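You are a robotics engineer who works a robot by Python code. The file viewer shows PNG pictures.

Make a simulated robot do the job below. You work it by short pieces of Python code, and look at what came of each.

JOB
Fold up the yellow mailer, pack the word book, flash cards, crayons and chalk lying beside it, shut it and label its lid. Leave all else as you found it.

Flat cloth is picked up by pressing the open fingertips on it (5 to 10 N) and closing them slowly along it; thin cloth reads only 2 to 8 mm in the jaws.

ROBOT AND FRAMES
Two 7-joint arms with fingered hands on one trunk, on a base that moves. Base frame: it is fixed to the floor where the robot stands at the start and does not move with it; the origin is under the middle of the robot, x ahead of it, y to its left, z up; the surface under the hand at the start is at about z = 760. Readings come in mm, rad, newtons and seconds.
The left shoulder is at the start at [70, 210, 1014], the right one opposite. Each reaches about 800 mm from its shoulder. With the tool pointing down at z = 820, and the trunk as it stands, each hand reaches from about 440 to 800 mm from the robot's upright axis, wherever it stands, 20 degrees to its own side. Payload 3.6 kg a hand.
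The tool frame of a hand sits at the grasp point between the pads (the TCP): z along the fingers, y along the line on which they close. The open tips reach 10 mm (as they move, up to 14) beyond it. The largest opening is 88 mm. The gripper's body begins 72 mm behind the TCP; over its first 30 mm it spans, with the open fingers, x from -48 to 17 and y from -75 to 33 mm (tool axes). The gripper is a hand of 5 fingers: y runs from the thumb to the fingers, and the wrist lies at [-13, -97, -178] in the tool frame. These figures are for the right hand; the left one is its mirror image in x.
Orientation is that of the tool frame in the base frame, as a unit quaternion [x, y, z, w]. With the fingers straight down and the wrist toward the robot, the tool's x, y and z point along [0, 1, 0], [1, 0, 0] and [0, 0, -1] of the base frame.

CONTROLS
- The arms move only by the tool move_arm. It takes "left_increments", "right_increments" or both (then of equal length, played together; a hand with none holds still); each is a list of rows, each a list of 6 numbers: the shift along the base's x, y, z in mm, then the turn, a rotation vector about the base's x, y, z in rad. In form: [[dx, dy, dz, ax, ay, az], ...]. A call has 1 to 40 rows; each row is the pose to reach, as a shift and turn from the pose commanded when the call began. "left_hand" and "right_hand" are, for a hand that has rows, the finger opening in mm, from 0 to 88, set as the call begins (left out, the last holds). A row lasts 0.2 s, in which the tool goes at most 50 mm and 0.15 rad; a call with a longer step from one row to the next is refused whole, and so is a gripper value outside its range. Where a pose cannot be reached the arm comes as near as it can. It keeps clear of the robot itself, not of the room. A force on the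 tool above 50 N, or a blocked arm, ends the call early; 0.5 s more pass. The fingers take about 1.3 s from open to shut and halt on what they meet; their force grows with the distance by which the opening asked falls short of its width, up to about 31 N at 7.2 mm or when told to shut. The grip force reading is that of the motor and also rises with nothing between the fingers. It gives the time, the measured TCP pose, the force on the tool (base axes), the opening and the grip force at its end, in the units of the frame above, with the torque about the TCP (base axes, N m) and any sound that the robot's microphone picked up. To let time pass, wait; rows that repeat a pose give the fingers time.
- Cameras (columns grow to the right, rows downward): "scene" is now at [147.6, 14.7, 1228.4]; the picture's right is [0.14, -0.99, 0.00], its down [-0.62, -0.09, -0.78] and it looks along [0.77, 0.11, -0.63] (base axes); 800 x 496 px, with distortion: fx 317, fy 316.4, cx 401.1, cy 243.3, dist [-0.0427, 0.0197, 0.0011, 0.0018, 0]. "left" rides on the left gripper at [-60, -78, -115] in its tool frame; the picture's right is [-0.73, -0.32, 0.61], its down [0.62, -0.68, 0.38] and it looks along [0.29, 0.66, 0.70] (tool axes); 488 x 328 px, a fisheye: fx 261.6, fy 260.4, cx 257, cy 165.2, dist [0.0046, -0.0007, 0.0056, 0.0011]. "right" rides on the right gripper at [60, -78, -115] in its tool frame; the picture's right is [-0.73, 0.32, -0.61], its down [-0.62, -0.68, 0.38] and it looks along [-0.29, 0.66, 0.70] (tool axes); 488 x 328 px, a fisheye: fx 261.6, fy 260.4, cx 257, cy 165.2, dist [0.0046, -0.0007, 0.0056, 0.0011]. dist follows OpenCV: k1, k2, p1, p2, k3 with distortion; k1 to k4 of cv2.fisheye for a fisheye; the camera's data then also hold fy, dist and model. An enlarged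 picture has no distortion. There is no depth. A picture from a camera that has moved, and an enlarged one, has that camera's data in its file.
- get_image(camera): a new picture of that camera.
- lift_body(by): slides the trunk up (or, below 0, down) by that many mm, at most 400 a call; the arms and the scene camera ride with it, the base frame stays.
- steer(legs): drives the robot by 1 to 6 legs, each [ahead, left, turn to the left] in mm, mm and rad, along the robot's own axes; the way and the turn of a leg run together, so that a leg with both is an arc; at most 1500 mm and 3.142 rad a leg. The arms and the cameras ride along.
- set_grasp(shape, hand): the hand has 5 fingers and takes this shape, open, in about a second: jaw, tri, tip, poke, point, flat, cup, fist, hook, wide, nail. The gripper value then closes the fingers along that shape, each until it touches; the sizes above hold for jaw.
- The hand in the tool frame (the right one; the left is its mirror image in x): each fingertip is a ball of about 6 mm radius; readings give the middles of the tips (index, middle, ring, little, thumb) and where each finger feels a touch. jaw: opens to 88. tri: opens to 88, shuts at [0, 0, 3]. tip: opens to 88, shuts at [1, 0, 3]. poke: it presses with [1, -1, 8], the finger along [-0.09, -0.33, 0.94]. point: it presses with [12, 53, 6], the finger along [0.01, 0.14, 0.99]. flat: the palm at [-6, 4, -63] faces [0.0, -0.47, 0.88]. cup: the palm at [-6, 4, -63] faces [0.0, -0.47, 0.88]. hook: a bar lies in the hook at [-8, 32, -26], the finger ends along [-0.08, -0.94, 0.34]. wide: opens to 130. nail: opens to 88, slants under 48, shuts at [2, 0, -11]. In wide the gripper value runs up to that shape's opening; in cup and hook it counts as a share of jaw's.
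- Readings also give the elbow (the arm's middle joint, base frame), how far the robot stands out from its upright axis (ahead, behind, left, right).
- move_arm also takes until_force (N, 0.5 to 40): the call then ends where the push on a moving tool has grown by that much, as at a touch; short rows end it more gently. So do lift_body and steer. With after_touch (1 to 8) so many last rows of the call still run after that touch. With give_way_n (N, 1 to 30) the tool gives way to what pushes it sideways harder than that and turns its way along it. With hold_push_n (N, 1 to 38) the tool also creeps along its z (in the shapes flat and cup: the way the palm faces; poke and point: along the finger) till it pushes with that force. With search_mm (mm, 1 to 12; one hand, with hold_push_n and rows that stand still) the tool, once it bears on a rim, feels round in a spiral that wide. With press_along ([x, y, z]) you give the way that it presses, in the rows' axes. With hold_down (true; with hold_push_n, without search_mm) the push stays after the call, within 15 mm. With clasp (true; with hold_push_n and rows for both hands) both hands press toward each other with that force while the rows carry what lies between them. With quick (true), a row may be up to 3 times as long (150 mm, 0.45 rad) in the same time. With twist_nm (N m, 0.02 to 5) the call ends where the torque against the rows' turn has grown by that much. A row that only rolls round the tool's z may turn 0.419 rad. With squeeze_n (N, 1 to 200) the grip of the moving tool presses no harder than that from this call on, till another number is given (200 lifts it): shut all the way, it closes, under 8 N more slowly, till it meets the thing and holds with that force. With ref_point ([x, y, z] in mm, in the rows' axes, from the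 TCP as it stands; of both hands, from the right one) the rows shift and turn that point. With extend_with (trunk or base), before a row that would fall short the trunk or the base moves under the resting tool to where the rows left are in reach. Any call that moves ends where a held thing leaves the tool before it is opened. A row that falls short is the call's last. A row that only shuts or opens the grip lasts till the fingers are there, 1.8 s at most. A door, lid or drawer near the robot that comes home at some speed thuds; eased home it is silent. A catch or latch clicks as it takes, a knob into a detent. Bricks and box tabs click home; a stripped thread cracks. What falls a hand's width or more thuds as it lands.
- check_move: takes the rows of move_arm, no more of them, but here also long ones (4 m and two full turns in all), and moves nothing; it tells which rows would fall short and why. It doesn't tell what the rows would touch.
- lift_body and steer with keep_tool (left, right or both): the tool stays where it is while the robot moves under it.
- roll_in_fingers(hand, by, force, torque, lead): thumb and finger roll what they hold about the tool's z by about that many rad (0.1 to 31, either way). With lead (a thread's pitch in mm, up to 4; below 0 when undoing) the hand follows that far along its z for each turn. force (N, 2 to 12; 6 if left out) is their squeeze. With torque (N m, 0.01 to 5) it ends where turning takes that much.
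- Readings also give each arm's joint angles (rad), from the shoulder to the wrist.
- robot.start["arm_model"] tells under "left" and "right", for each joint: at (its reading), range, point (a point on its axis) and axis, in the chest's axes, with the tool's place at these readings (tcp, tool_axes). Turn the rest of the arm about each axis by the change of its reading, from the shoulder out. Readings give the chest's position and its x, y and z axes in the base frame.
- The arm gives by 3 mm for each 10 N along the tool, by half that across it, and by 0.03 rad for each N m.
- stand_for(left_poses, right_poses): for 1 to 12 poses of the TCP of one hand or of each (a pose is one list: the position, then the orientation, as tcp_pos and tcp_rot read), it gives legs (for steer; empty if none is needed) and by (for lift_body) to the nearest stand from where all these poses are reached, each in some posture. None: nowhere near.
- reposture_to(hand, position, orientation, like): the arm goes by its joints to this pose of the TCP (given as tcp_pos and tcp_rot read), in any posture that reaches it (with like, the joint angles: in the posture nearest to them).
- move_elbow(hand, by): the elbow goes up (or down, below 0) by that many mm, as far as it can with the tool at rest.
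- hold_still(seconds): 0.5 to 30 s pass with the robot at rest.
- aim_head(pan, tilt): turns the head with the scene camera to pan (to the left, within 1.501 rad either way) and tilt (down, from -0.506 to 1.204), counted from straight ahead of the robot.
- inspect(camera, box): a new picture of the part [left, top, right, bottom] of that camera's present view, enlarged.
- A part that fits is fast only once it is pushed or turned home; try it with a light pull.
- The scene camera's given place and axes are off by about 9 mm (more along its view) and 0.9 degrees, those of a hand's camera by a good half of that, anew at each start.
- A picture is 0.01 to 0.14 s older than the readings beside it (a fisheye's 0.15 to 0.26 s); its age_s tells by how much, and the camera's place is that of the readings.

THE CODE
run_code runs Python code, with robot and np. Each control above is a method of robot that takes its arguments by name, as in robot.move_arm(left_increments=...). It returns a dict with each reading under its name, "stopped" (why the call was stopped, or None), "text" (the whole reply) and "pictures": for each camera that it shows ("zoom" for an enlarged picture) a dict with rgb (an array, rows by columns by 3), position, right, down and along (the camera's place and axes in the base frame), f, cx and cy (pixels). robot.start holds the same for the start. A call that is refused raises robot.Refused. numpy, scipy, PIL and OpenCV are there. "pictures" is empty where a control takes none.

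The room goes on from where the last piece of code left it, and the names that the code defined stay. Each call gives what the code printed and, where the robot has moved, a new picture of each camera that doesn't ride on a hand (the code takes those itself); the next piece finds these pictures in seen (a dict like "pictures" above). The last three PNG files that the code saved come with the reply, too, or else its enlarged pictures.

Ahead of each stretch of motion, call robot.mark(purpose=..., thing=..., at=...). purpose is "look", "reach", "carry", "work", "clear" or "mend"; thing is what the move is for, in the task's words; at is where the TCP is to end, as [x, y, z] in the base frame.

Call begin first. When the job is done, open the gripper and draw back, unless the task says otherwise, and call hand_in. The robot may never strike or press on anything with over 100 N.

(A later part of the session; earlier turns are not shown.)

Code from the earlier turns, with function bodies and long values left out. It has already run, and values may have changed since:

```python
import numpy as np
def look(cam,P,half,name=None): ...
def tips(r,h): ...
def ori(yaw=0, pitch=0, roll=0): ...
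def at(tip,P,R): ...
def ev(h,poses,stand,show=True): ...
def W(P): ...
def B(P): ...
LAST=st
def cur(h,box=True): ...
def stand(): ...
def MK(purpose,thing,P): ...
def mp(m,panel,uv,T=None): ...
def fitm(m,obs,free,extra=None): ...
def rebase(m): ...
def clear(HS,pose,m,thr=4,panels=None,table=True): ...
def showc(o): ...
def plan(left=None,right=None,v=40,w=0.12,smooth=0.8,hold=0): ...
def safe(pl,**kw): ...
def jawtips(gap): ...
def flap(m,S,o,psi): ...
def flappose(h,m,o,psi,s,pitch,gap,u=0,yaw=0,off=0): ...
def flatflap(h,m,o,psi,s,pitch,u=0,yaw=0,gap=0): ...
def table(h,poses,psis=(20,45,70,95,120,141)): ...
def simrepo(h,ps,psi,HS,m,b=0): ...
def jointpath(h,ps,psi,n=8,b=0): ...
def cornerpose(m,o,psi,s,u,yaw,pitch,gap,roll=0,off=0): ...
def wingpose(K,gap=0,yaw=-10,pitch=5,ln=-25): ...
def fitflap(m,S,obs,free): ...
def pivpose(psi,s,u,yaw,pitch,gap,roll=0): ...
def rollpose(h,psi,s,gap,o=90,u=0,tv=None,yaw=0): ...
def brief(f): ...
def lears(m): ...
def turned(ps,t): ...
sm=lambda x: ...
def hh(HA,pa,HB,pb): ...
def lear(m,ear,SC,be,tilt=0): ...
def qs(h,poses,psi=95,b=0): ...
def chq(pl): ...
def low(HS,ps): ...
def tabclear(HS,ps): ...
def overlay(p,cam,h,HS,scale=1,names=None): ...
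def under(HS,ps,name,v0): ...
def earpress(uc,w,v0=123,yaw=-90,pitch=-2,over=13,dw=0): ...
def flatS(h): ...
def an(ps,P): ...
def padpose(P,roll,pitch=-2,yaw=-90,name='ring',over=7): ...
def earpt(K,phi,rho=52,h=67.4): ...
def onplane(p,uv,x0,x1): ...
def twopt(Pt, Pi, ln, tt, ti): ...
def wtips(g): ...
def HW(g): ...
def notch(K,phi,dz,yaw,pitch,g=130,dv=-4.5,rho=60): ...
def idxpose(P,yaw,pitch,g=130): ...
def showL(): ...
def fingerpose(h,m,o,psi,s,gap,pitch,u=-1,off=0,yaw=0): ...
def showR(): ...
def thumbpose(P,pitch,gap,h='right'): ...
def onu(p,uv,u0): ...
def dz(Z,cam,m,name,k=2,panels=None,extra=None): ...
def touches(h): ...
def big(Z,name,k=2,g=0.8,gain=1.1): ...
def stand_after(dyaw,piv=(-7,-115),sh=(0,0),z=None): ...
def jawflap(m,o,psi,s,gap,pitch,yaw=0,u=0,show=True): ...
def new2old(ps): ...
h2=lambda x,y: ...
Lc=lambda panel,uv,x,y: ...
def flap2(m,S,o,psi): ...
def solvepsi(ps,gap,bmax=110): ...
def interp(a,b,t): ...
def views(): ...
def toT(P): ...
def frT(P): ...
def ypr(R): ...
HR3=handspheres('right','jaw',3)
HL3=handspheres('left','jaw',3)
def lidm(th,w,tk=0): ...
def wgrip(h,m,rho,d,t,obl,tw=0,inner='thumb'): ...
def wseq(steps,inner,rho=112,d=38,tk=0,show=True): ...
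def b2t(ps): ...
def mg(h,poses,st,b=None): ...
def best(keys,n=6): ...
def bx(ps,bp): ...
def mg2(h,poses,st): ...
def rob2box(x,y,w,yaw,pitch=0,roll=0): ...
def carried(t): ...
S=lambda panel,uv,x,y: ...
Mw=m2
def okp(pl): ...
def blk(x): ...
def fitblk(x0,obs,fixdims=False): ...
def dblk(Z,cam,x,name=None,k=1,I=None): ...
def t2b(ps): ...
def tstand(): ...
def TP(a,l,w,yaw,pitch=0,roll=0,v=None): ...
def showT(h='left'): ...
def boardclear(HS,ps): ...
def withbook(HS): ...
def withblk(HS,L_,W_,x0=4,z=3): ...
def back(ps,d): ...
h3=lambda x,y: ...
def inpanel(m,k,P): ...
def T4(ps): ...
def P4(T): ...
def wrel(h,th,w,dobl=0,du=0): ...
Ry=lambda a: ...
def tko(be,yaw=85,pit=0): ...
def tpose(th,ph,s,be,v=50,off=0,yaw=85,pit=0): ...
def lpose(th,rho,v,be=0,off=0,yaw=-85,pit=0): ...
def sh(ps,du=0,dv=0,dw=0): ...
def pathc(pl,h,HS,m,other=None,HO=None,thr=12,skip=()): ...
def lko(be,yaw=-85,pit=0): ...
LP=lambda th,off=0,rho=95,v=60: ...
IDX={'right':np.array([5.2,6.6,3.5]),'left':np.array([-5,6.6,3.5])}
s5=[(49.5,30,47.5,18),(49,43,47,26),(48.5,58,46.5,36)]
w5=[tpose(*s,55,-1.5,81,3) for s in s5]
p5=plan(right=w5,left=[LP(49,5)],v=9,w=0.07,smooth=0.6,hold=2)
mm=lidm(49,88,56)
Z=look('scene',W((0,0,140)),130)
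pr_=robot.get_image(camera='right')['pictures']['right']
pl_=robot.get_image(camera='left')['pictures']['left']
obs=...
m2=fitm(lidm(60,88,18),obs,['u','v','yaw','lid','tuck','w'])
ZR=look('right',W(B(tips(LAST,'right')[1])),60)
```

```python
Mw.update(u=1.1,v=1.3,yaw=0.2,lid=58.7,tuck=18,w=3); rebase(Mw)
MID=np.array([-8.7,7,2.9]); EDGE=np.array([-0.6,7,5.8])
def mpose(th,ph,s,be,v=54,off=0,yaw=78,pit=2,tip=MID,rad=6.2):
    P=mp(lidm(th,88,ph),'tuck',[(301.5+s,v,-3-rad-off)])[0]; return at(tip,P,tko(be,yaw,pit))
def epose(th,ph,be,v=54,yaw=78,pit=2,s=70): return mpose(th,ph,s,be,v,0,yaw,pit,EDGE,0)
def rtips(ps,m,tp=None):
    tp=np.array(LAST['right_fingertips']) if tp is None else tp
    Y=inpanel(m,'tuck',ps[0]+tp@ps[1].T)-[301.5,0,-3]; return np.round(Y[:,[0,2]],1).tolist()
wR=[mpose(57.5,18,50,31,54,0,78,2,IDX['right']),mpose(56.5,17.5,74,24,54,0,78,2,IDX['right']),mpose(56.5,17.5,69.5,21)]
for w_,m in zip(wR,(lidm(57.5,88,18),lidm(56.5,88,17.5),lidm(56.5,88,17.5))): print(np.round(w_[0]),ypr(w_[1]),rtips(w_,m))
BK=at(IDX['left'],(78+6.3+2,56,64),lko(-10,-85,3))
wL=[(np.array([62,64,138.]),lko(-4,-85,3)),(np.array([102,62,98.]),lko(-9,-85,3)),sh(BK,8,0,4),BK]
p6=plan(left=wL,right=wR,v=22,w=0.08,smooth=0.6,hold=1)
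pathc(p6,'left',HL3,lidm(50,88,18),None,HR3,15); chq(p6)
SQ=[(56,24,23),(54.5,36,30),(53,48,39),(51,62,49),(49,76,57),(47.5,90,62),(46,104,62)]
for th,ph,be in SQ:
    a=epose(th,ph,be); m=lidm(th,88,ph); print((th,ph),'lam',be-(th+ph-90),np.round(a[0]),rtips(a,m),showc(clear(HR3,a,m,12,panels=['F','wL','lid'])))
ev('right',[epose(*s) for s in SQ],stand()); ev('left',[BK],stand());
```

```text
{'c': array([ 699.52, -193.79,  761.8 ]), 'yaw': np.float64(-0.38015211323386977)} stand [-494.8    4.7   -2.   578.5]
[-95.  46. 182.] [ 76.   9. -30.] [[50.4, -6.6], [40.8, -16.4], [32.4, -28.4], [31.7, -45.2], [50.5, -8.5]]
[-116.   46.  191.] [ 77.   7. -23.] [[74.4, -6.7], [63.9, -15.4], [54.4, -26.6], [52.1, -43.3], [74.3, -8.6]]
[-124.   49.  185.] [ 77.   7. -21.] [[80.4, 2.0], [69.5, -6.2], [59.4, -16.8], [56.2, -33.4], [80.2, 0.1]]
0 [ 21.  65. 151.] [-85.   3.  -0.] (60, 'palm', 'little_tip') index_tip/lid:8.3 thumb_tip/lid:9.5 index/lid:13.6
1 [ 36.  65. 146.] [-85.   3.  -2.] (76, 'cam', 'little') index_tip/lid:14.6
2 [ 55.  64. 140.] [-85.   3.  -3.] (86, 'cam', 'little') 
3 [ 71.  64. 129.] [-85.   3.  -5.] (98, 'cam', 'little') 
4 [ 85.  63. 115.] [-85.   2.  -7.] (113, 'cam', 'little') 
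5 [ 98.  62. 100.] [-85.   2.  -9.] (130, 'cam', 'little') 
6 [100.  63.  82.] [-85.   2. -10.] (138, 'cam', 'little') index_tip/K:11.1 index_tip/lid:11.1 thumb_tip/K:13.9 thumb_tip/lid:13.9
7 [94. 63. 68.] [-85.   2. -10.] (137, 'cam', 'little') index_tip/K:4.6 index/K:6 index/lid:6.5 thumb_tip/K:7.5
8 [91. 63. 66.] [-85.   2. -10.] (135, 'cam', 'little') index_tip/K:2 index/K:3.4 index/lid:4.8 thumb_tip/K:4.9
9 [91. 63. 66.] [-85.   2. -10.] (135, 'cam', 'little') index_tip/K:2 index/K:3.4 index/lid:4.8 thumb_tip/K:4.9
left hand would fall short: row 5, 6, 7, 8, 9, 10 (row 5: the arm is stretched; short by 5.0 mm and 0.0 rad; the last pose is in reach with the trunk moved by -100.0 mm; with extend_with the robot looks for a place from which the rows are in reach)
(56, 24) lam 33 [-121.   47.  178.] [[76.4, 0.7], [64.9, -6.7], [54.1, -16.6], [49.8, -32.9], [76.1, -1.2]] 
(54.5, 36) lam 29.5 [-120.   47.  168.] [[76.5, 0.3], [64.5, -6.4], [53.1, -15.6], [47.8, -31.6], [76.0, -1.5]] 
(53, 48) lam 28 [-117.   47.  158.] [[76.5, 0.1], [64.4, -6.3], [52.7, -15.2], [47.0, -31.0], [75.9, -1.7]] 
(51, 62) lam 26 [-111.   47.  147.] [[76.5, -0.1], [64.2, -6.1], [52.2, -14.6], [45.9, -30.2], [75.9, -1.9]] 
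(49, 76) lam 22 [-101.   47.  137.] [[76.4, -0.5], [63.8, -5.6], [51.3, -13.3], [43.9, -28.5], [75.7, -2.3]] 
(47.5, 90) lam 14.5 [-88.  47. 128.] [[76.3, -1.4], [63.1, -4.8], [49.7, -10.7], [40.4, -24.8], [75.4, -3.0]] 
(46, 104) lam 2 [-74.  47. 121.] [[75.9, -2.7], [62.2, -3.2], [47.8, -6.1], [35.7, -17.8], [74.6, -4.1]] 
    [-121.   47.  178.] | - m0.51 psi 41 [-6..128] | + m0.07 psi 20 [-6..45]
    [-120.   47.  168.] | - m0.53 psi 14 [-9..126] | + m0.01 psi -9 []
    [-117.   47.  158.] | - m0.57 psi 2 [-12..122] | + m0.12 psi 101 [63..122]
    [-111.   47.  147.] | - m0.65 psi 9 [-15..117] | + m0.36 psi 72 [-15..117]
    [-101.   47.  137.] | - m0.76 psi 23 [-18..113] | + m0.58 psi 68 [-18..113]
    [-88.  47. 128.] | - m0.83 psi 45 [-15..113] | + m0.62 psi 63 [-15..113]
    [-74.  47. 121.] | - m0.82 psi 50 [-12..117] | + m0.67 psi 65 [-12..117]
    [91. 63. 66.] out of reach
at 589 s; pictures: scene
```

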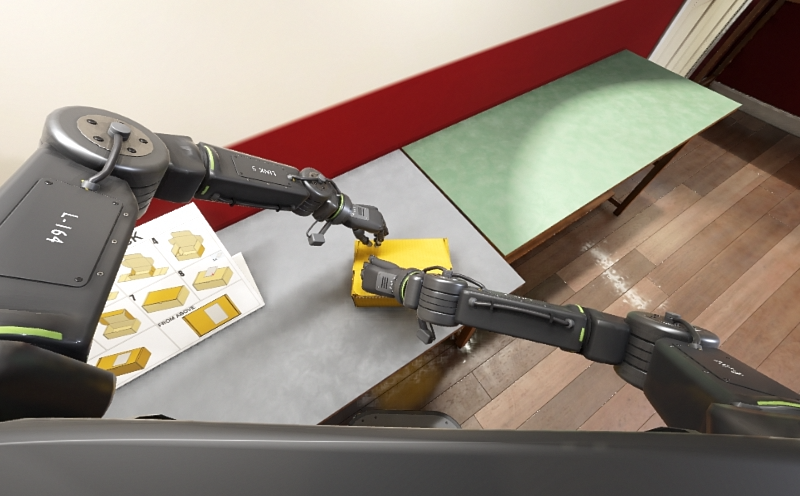

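```python
def bkpose(yaw,be,pit,v=56,w=62,gap=1.5):
    R=Ry(-be)@ori(yaw,pit,0); ps=(np.array([110.,v,w]),R)
    for _ in range(6):
        c=clear(HL3,ps,lidm(50,88,18),60,panels=['K','lid'],table=False); ps=(ps[0]-[min(c.values())-gap,0,0],R)
    return ps
for yaw,be,pit in((-85,0,3),(-70,0,0),(-55,0,0),(-40,0,0),(-60,5,0),(-40,0,-8)):
    b=bkpose(yaw,be,pit); print(yaw,be,pit,np.round(b[0]),showc(clear(HL3,b,lidm(46,88,18),8)),[hh(HL3,b,HR3,epose(*s))[0] for s in SQ[::3]]); ev('left',[b],stand())
```

```text
-85 0 3 [90. 56. 62.] index_tip/K:1.5 index/K:1.7 index/lid:2 thumb/K:2.1 thumb/lid:2.1 thumb_tip/K:4.6 [114, 116, 95]
    [90. 56. 62.] out of reach
-70 0 0 [93. 56. 62.] thumb/K:1.5 thumb/lid:1.5 cam/lid:4.8 cam/wL:4.8 thumb_tip/K:5.5 index_tip/K:6.7 [86, 89, 69]
    [93. 56. 62.] | - m0.20 psi 27 [27..117] | + m0.20 psi 27 [27..128]
-55 0 0 [97. 56. 62.] cam/lid:-2.1 thumb/K:1.5 thumb/lid:1.5 cam/tuck:2.7 cam/wL:4.1 thumb_tip/K:7.1 [67, 69, 48]
    [97. 56. 62.] | - m0.62 psi 72 [2..122] | + m0.62 psi 72 [2..128]
-40 0 0 [100.  56.  62.] cam/lid:-3.7 cam/tuck:0.5 thumb/K:1.5 thumb/lid:1.5 [57, 59, 36]
    [100.  56.  62.] | - m0.68 psi 83 [5..128] | + m0.38 psi 23 [5..128]
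-60 5 0 [106.  56.  62.] cam/lid:-7.3 cam/wL:-5.1 cam/tuck:4.3 [74, 74, 52]
    [106.  56.  62.] | - m0.57 psi 56 [2..117] | + m0.57 psi 56 [2..128]
-40 0 -8 [97. 56. 62.] thumb/K:1.5 thumb/lid:1.5 thumb_tip/K:5.2 [65, 69, 49]
    [97. 56. 62.] | - m0.60 psi 83 [14..128] | + m0.30 psi 23 [14..128]
at 589 s; pictures: none, as the robot has not moved
```

```python
for yaw,be,pit,v in((-70,0,0,80),(-66,0,2,82),(-72,-2,3,82)):
    b=bkpose(yaw,be,pit,v,63); print(yaw,be,pit,np.round(b[0]),showc(clear(HL3,b,lidm(46,88,18),25)),[hh(HL3,b,HR3,epose(*s,v=64))[0] for s in SQ[::3]]); ev('left',[b],stand())
BK=bkpose(-68,0,2,82,63)
VT=64
wR=[mpose(57.5,18,50,31,58,0,78,2,IDX['right']),mpose(56.5,17.5,74,24,VT,0,78,2,IDX['right']),mpose(56.5,17.5,69.5,21,VT)]
wL=[(np.array([62,74,136.]),lko(0,-77,2)),(np.array([100,80,98.]),lko(0,-69,2)),sh(BK,8,0,6),BK]
p6=plan(left=wL,right=wR,v=22,w=0.08,smooth=0.6,hold=1)
pathc(p6,'left',HL3,lidm(52,88,18),None,HR3,20); chq(p6)
```

```text
-70 0 0 [93. 80. 63.] thumb/K:1.5 thumb/lid:1.5 thumb_tip/K:5.1 index_tip/K:6.3 index/K:8.3 thumb/wL:8.3 index/lid:10.3 thumb/bL:11.9 thumb/iL:11.9 thumb_tip/lid:13.3 index_tip/lid:14.3 thumb/eKL:14.4 thumb/oL:15.7 cam/lid:18.1 cam/wL:18.1 middle_tip/K:19.5 thumb_tip/iL:20.7 middle/K:22.2 thumb_tip/eKL:22.4 thumb_tip/wL:23.3 middle/lid:24.3 thumb_tip/oL:24.3 middle_tip/lid:24.4 [93, 96, 77]
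    [93. 80. 63.] | - m0.36 psi -3 [-18..117] | + m0.36 psi -3 [-18..128]
-66 0 2 [94. 82. 63.] thumb/K:1.5 thumb/lid:1.5 thumb_tip/K:6.1 thumb/wL:7 index_tip/K:8.5 thumb/bL:10.4 thumb/iL:10.4 index/K:10.8 thumb/eKL:12.6 index/lid:13 thumb/oL:13.7 thumb_tip/lid:14.2 cam/lid:14.5 cam/wL:14.5 index_tip/lid:15.6 thumb_tip/iL:20 middle_tip/K:21.3 thumb_tip/eKL:21.5 cam/tuck:22.5 thumb_tip/wL:23 thumb_tip/oL:23.2 middle/K:24.5 thumb_tip/bL:24.7 [90, 92, 73]
    [94. 82. 63.] | - m0.48 psi 23 [-15..117] | + m0.48 psi 23 [-15..128]
-72 -2 3 [92. 82. 63.] thumb/K:1.5 thumb/lid:1.5 thumb_tip/K:4.8 index_tip/K:5.5 thumb/wL:6.5 index/K:7.3 index/lid:9.2 thumb/bL:9.7 thumb/iL:9.7 thumb/eKL:11.8 thumb/oL:12.9 index_tip/lid:13.4 thumb_tip/lid:13.4 middle_tip/K:18.8 thumb_tip/iL:19 thumb_tip/eKL:20.6 middle/K:21.4 thumb_tip/wL:22.2 thumb_tip/oL:22.4 middle/lid:23.4 middle_tip/lid:23.8 thumb_tip/bL:23.9 [103, 105, 86]
    [92. 82. 63.] out of reach
0 [ 21.  66. 151.] [-85.   3.   0.] (60, 'palm', 'little_tip') index_tip/lid:11.4 thumb_tip/lid:12.4 index/lid:16.8 thumb/lid:19
1 [ 36.  69. 145.] [-82.   3.   0.] (70, 'cam', 'little') index_tip/lid:16.7 thumb_tip/lid:17.3
2 [ 54.  72. 138.] [-78.   2.  -0.] (71, 'cam', 'little') 
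3 [ 70.  75. 127.] [-75.   2.  -0.] (75, 'cam', 'little') 
4 [ 85.  78. 113.] [-72.   2.   0.] (80, 'cam', 'little') 
5 [97. 80. 99.] [-70.   2.   0.] (89, 'cam', 'little') thumb_tip/K:16.9 thumb_tip/lid:16.9 index_tip/K:18.4 index_tip/lid:18.4
6 [101.  81.  80.] [-68.   2.   0.] (96, 'cam', 'little') thumb/K:12.3 thumb/lid:12.3 thumb_tip/K:12.9 thumb_tip/lid:12.9
7 [96. 82. 65.] [-68.   2.   0.] (96, 'cam', 'little') thumb/K:4.6 thumb/lid:4.6 thumb_tip/K:8.3 thumb/wL:9.4
8 [94. 82. 63.] [-68.   2.   0.] (95, 'cam', 'little') thumb/K:1.5 thumb/lid:1.5 thumb_tip/K:5.9 thumb/wL:7
9 [94. 82. 63.] [-68.   2.   0.] (95, 'cam', 'little') thumb/K:1.5 thumb/lid:1.5 thumb_tip/K:5.9 thumb/wL:7
every row is in reach
at 589 s; pictures: scene
```

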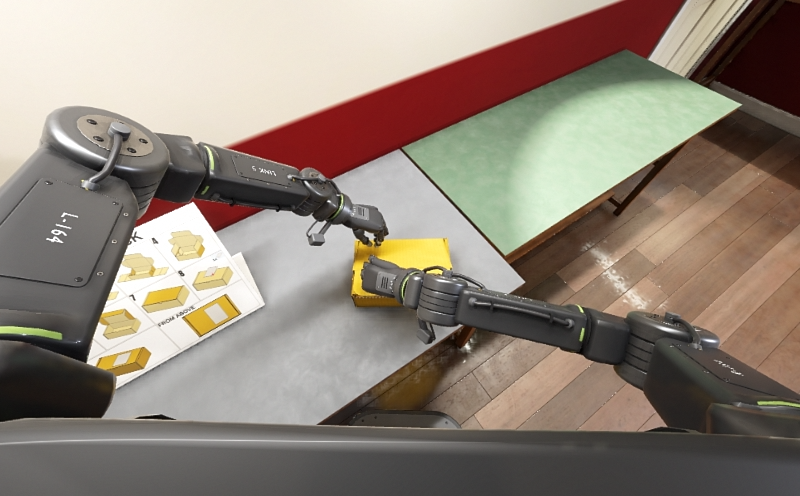

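```python
BK=bkpose(-68,0,2,77,63,1.0); VT=67
wR=[mpose(57.5,18,50,31,59,0,78,2,IDX['right']),mpose(56.5,17.5,74,24,VT,0,78,2,IDX['right']),mpose(56.5,17.5,69.5,21,VT)]
wL=[(np.array([62,72,136.]),lko(0,-77,2)),(np.array([100,76,98.]),lko(0,-69,2)),sh(BK,8,0,6),BK]
p6=plan(left=wL,right=wR,v=22,w=0.08,smooth=0.6,hold=2)
MK('mend','tuck flap of the lid',wR[-1][0])
r=safe(p6)
mm=lidm(56.5,88,17.5)
pr_=robot.get_image(camera='right')['pictures']['right']; pl_=robot.get_image(camera='left')['pictures']['left']
ZR=look('right',W(B(tips(LAST,'right')[1])),60); big(ZR,'a.png',2,0.7)
dz(pl_,'left',mm,'b.png',k=2,panels=['lid','wL','oL','tuck','K']); dz(pr_,'right',mm,'c.png',k=2,panels=['lid','tuck','F'])
print(rtips(cur('right'),mm))
```

```text
t 590.9 stopped: None base [235.0, -1.6, -0.409] chest z 1339.8
  L box [92.5 76.2 62.4] ypr [-67.8   2.1  -0.1] F [-0.5  0.7  0.4] gap 0.9 grip 0.1 q [1.1, 0.178, -2.164, 0.52, -0.192, 0.564, 1.531]
  R box [-120.7   63.8  185.8] ypr [ 77.    6.9 -20.5] F [-0.3 -0.6  0.6] gap 2.4 grip 0.0 q [0.595, 0.459, -1.368, 1.995, 0.321, -0.887, -0.009]
  > left_mean force: [-0.11, -0.21, -0.04]
  > right_mean force: [-0.41, 0.08, 1.01]
  > right_touch: [-, -, -, -, [-5.3, -10.0, 9.9]]
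  > left joints allow a turn about the tool's z of: [0.0, -2.094]
  > right joints allow a turn about the tool's z of: [1.571, -2.967]
[[77.2, 1.0], [67.0, -8.3], [56.9, -18.9], [53.7, -35.4], [77.7, -1.8]]
at 591 s; pictures: scene, a.png, b.png, c.png
```

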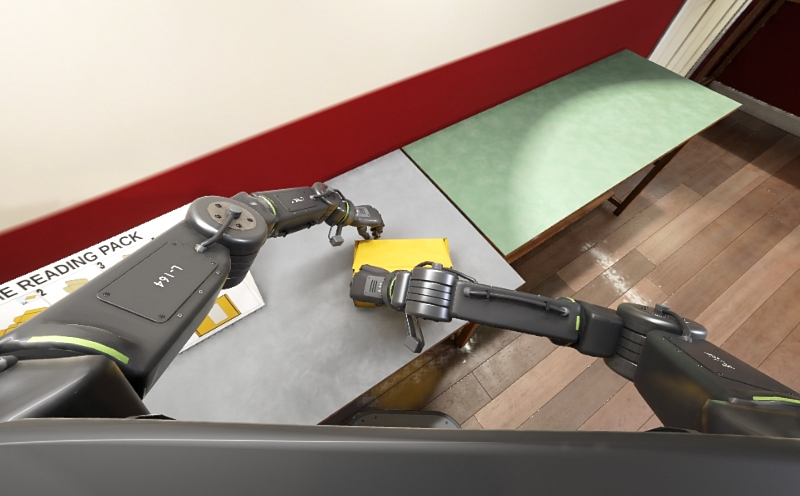

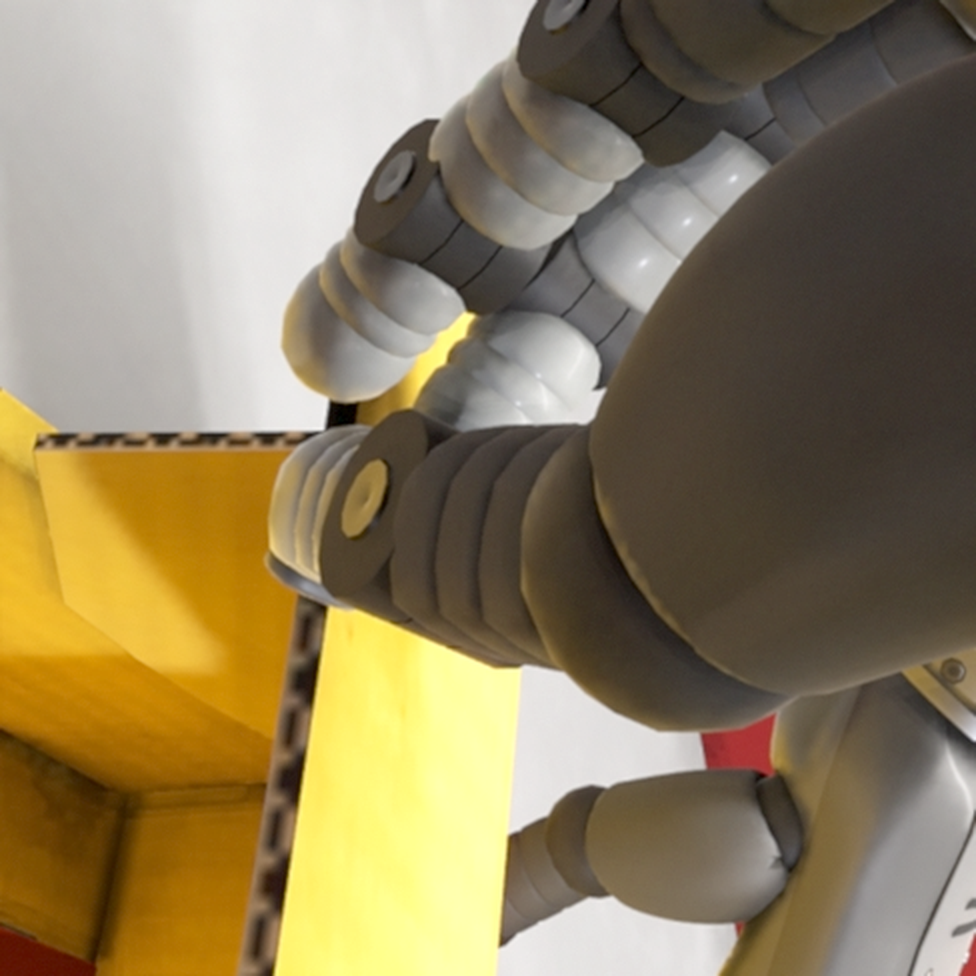

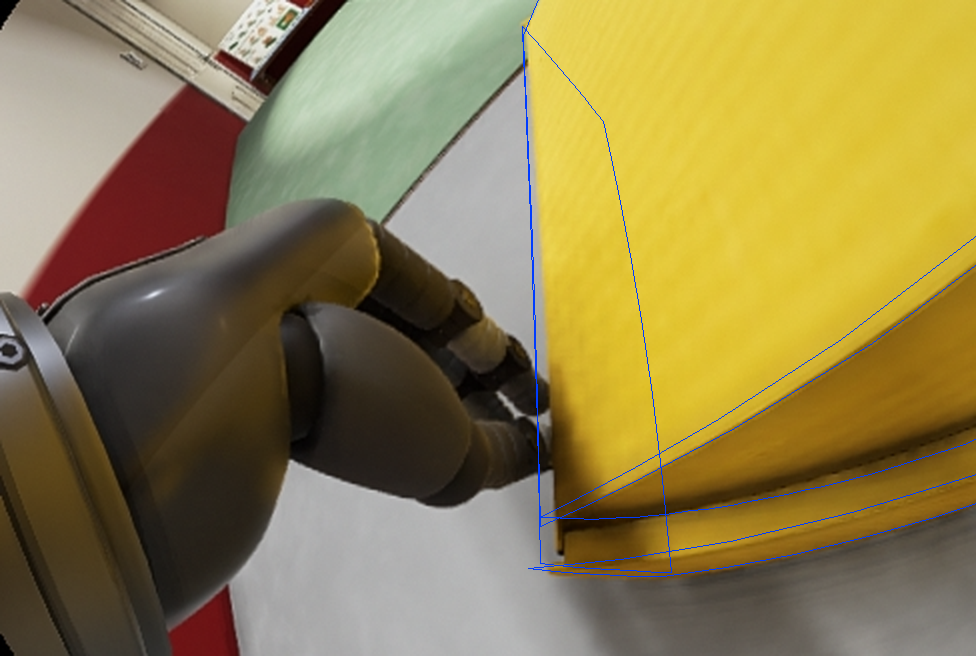

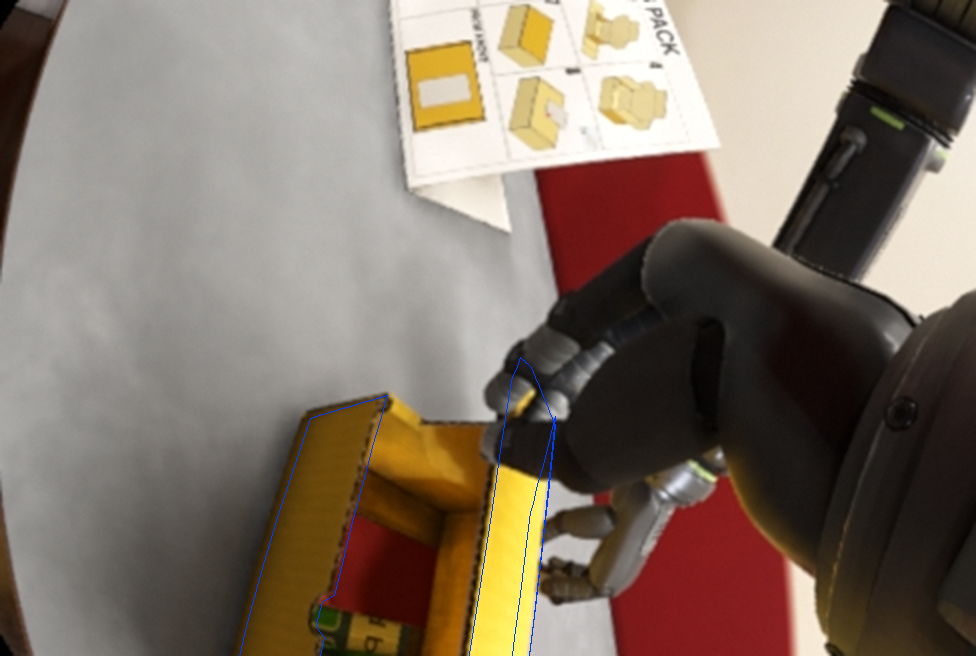

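```python
THC=np.array([0.2,-8,3.]); 
def hpose(th,ph,be,v=VT,yaw=78,pit=2):
    m=lidm(th,88,ph); best=None
    for s in np.arange(74,50,-0.25):
        a=mpose(th,ph,s,be,v,0,yaw,pit,MID,6.8); y=(inpanel(m,'tuck',a[0]+a[1]@THC)-[301.5,0,-3])[0]
        d=np.hypot(y[0]-70,min(y[2],0))
        if d<=8.5 or y[0]<71: return a,s,np.degrees(np.arctan2(y[0]-70,-y[2]))
SQ=[(56.5,20,21),(55.5,30,27),(54,42,35),(52.5,53,43),(51,64,50),(49,76,57),(47.5,90,62),(46,104,62)]
for s in SQ:
    a,sm,ang=hpose(*s); print(s,np.round(a[0],1),sm,round(ang))
print(np.round(cur('right')[0],1))
w7=[hpose(*s)[0] for s in SQ[1:5]]
p7=plan(right=w7,v=8,w=0.07,smooth=0.6,hold=2)
MK('work','tuck flap of the lid',w7[-1][0])
r=safe(p7,until_force=18)
mm=lidm(51,88,64)
pr_=robot.get_image(camera='right')['pictures']['right']; pl_=robot.get_image(camera='left')['pictures']['left']
ZR=look('right',W(B(tips(LAST,'right')[1])),60); big(ZR,'a.png',2,0.7)
dz(pl_,'left',mm,'b.png',k=2,panels=['lid','wL','oL','tuck','K']); dz(pr_,'right',mm,'c.png',k=2,panels=['lid','tuck','F','wL'])
```

```text
(56.5, 20, 21) [-124.1   61.9  182.2] 69.0 93
(55.5, 30, 27) [-125.    61.9  172.7] 68.5 89
(54, 42, 35) [-123.4   61.9  162. ] 68.25 86
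(52.5, 53, 43) [-119.7   61.9  152.5] 68.25 85
(51, 64, 50) [-113.5   61.9  143.6] 67.75 81
(49, 76, 57) [-104.5   61.9  135.9] 67.5 78
(47.5, 90, 62) [-92.2  61.9 126.7] 66.5 67
(46, 104, 62) [-77.8  61.9 121.5] 64.25 46
[-120.7   63.8  185.8]
t 594.1 stopped: None base [235.0, -1.6, -0.409] chest z 1341.3
  L box [94.6 76.6 64.4] ypr [-67.9   1.8   0.1] F [7.1 0.2 2.8] gap 2.2 grip 0.1 q [1.1, 0.171, -2.166, 0.501, -0.192, 0.579, 1.532]
  R box [-118.1   61.6  143.4] ypr [ 72.1  15.4 -48.4] F [-6.7 -0.6  2.3] gap 1.7 grip 0.2 q [0.251, 0.429, -1.307, 1.841, -0.574, -0.602, 0.098]
  > left_mean force: [5.85, -2.38, 3.48]
  > left_touch: [-, -, -, -, [-4.0, -17.0, -9.9]]
  > right_mean force: [-5.83, 1.81, 2.37]
  > right_touch: [[2.5, 8.6, 10.0], -, -, -, [-1.3, -10.8, 9.5]]
  > right joints allow a turn about the tool's z of: [1.571, -2.618]
at 594 s; pictures: scene, a.png, b.png, c.png
```

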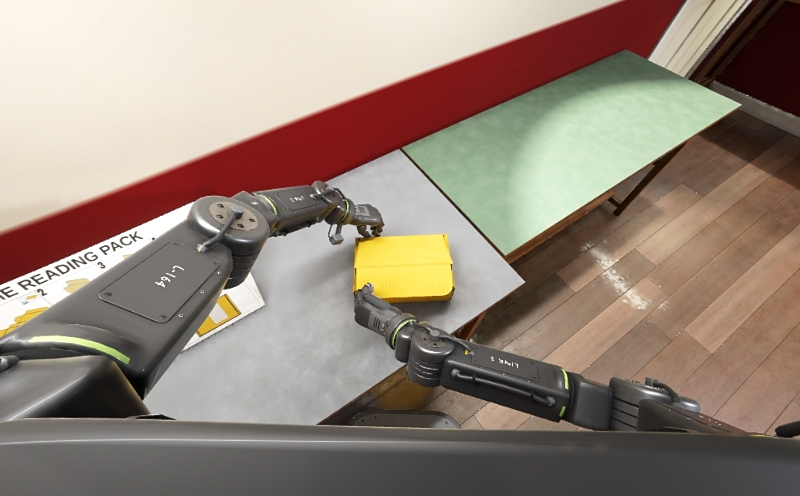

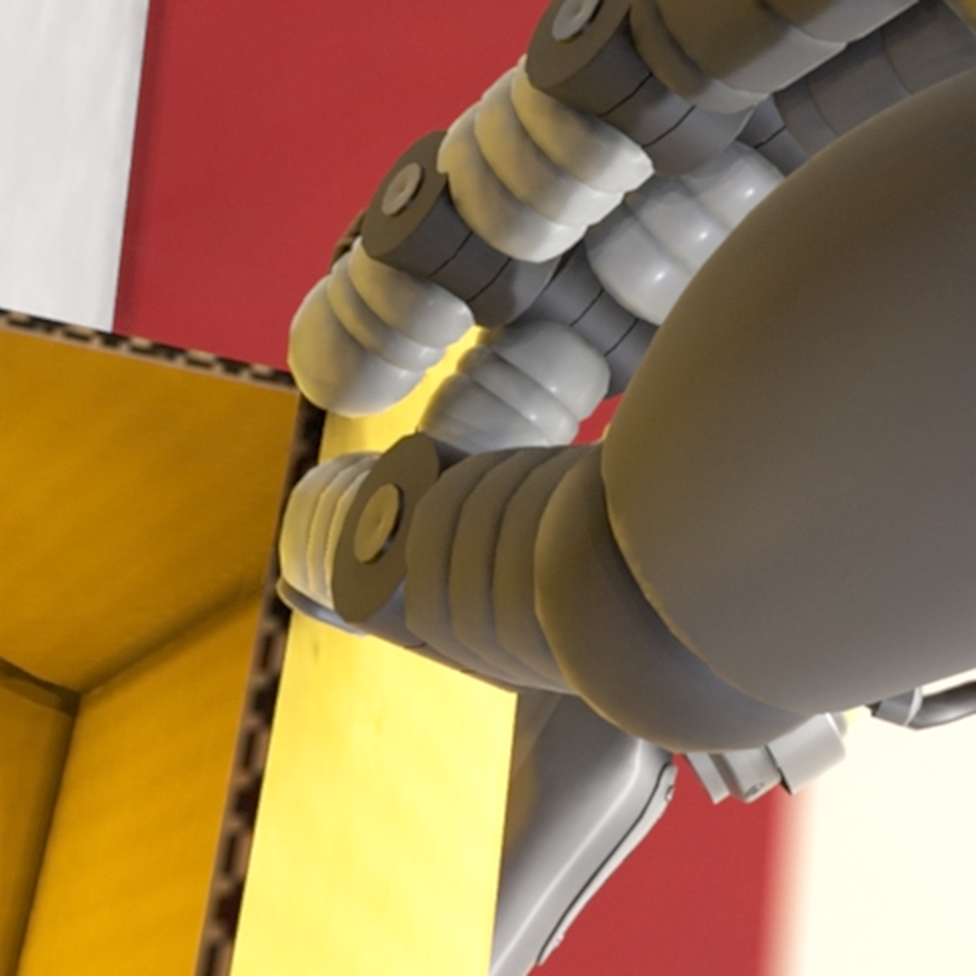

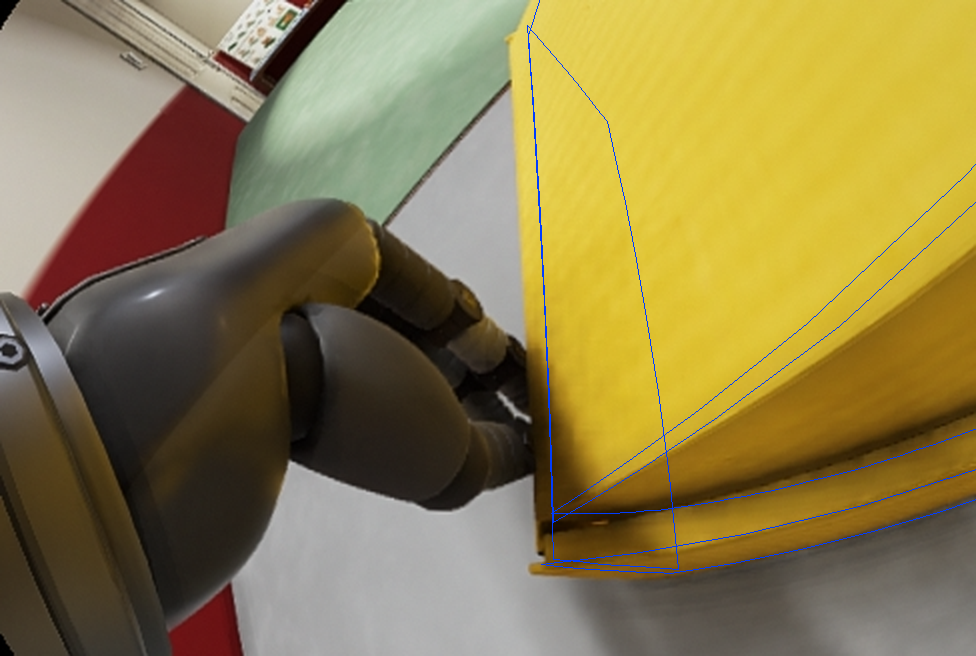

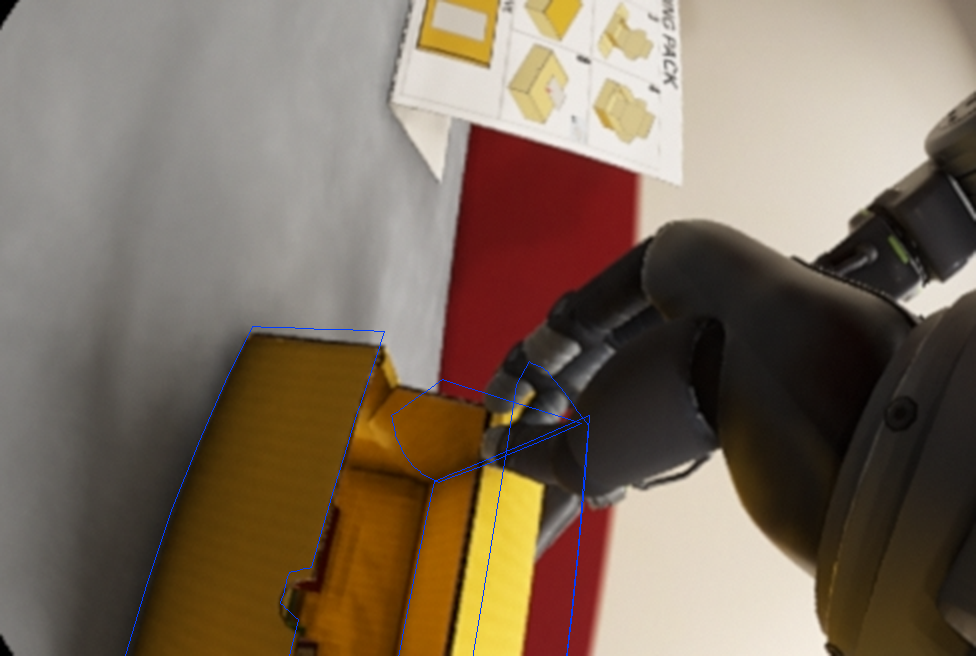

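```python
Z=look('scene',W((-20,0,110)),100); big(Z,'a.png',2); big(pr_,'c.png',3,0.7)
```

```text
at 594 s; pictures: a.png, c.png
```

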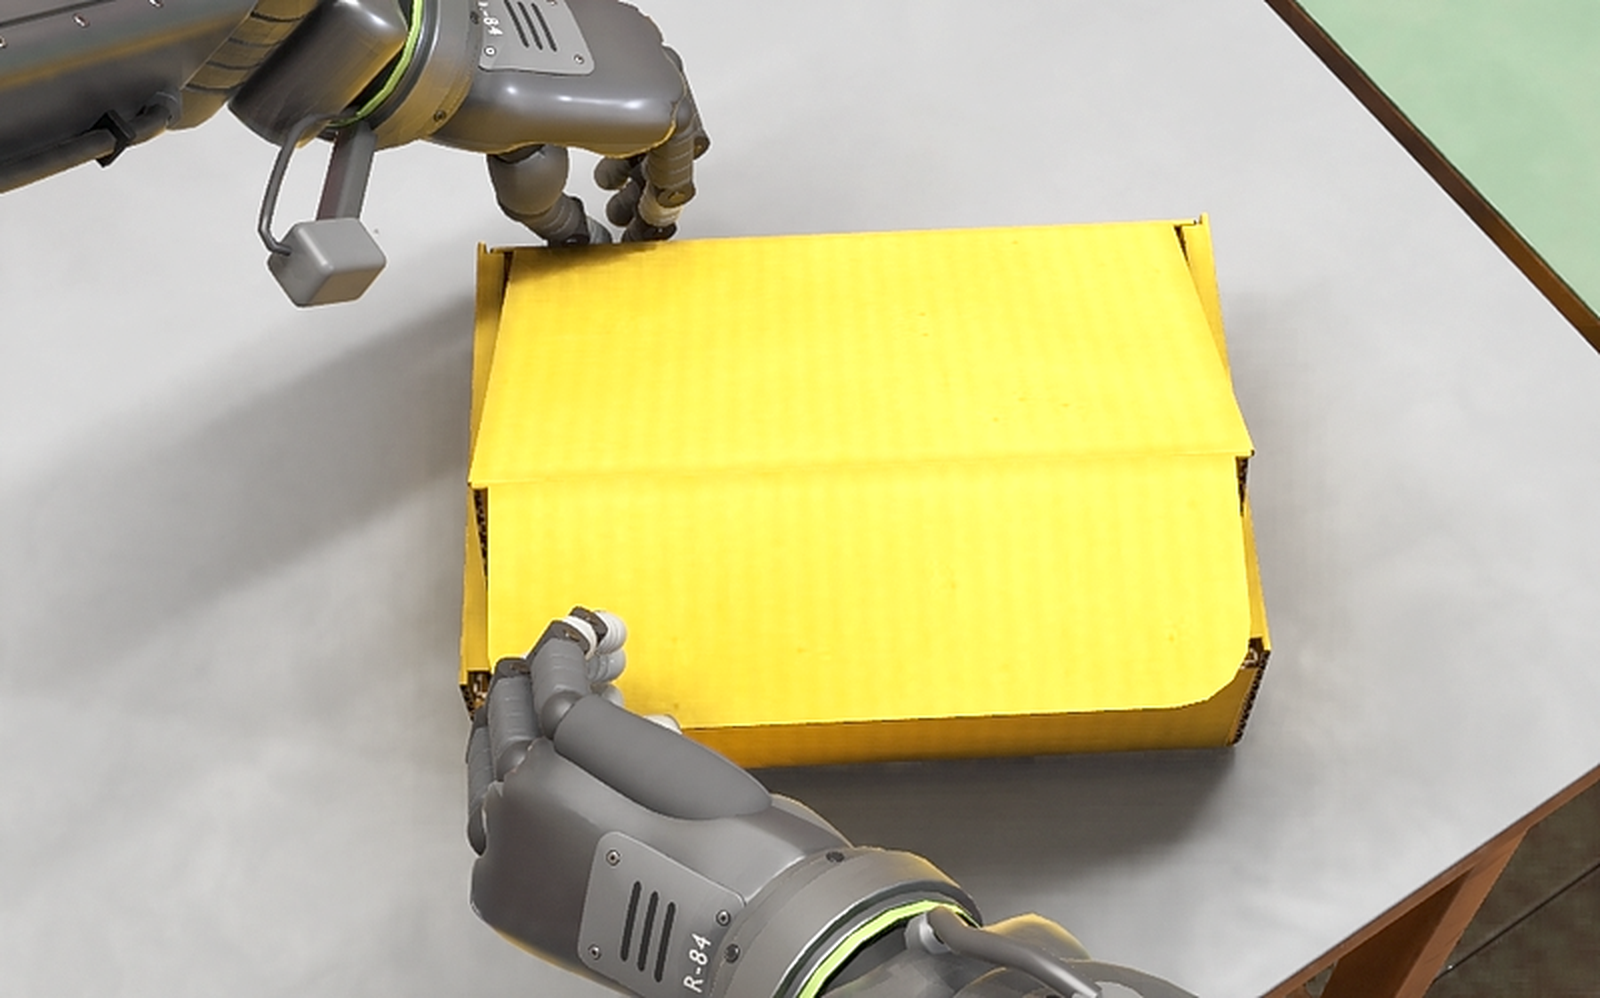

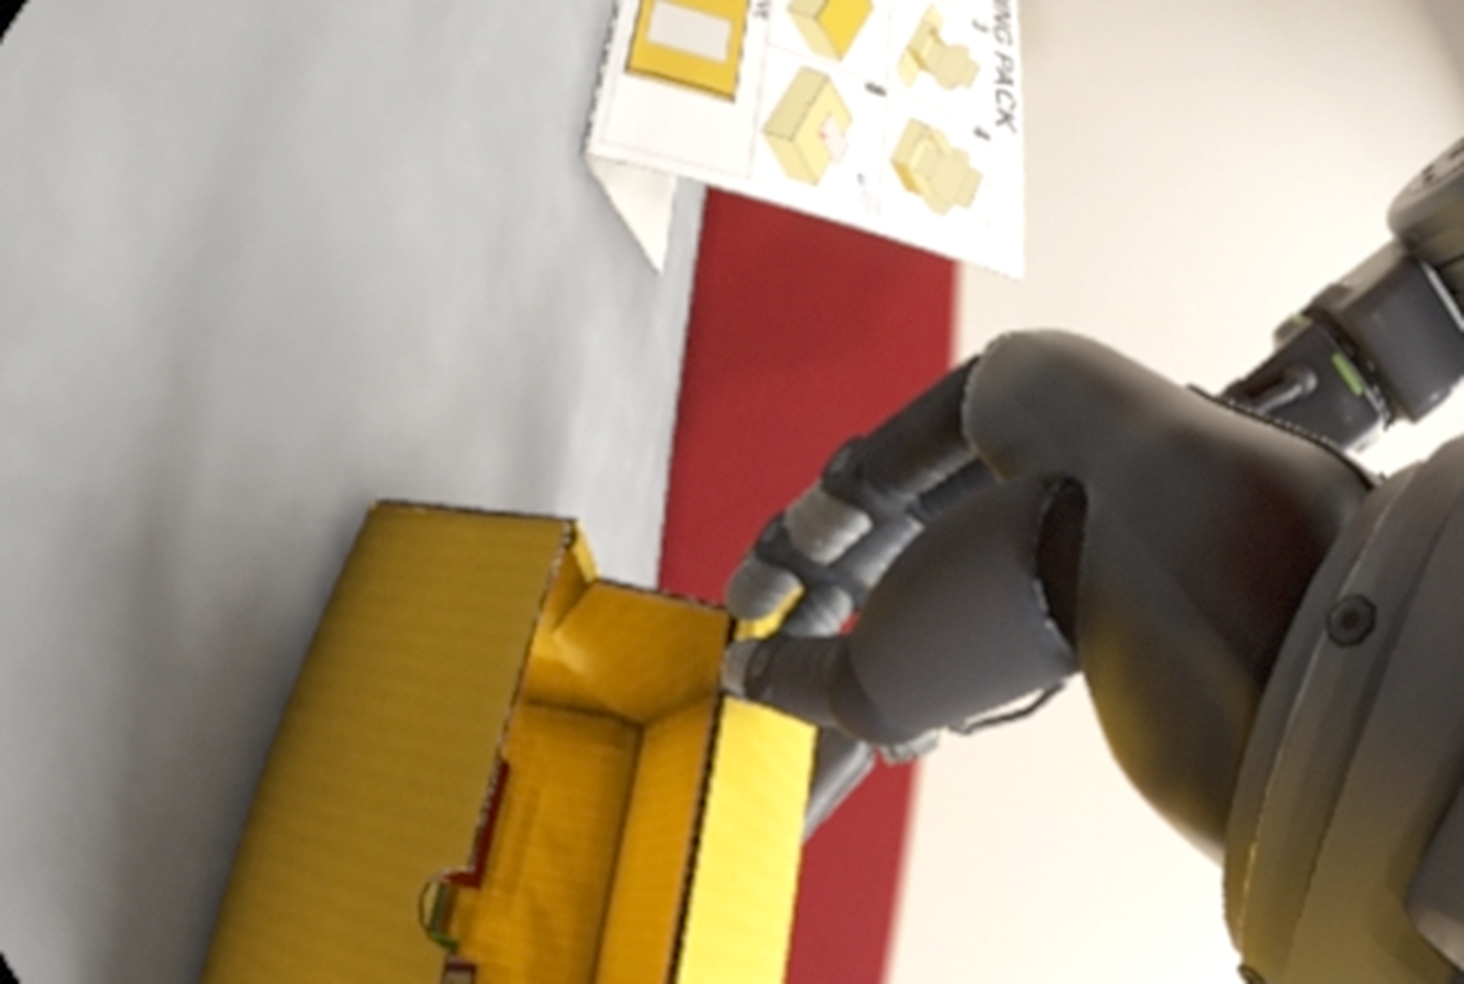

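```python
def tch(h):
    p,R=cur(h); return [p+R@np.array(t,float) if not isinstance(t,str) else None for t in LAST[h+'_touch']]
obs=[('scene',Z,'lid',(301.5,107.5,-2),h2(469,484)),('scene',Z,'lid',(301.5,-107.5,-2),h2(1253,452)),
('scene',Z,'tuck',(371.5,-83,-2.5),h2(1175,708)),('scene',Z,'base',(-78,-118,-3),h2(1236,744)),
('scene',Z,'oL',(78,194,-3),h2(479,243)),('scene',Z,'oR',(78,-194,-3),h2(1207,214)),('scene',Z,'oR',(-78,-194,-3),h2(1270,650)),('scene',Z,'oL',(-78,194,-3),h2(460,684)),
('right',pr_,'wL',(272.5,173.5,0),h3(594,583)),('right',pr_,'F',(-151.5,116,-1.5),h3(570,521)),('right',pr_,'base',(-78,118,-3),h3(376,502)),('right',pr_,'lid',(151.7,107.5,0),h3(641,724))]
m2=fitm(lidm(57,88,48),obs,['u','v','yaw','lid','tuck','w','pitch'])
m2=fitm(lidm(57,88,48),obs,['u','v','yaw','lid','tuck','w'])
print(rtips(cur('right'),m2)); print(LAST['right_touch'])
p,R=cur('right'); print(np.round(inpanel(m2,'tuck',[p+R@np.array(t) for t in([2.5,8.6,10.0],[-1.3,-10.8,9.5])])-[301.5,0,-3],1))
p,R=cur('left'); print(np.round(inpanel(m2,'base',[p+R@np.array([-4,-17,-9.9])]),1))
dz(Z,'scene',m2,'a.png',k=2,panels=['lid','tuck','F','oL','oR']); dz(pr_,'right',m2,'c.png',k=3,panels=['lid','tuck','F','wL'])
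```

```text
{'u': 11.3, 'v': -1.6, 'yaw': 1.7, 'lid': 59.9, 'tuck': 61.9, 'w': -0.6, 'pitch': 0.8} res mm [ 0.9 -0.4 -0.6 -0.8 -0.2  0.2 -0.9  1.6 -0.1  0.6 -0.1  0.2  0.5 -1.1  0.1 -0.6 -0.8 -0.4  0.1  0.1 -1.5 -0.1  2.   0.6]
{'u': 12.3, 'v': -1.5, 'yaw': 1.7, 'lid': 59.3, 'tuck': 62.4, 'w': -0.7} res mm [ 0.8 -0.3 -0.6 -0.6 -0.3  0.3 -1.2  1.2 -0.2  0.   0.1 -0.2  0.3 -0.5  0.2 -0.1 -0.4 -0.4 -1.  -0.1 -1.9  0.3  2.9  0.8]
[[69.7, -28.0], [57.1, -34.0], [44.1, -40.9], [35.8, -55.5], [67.2, -30.5]]
[[2.5, 8.6, 10.0], None, None, None, [-1.3, -10.8, 9.5]]
[[ 64.9  76.  -24. ]
 [ 65.6  56.2 -24.1]]
[[74.8 90.4 74.5]]
at 594 s; pictures: a.png, c.png
```

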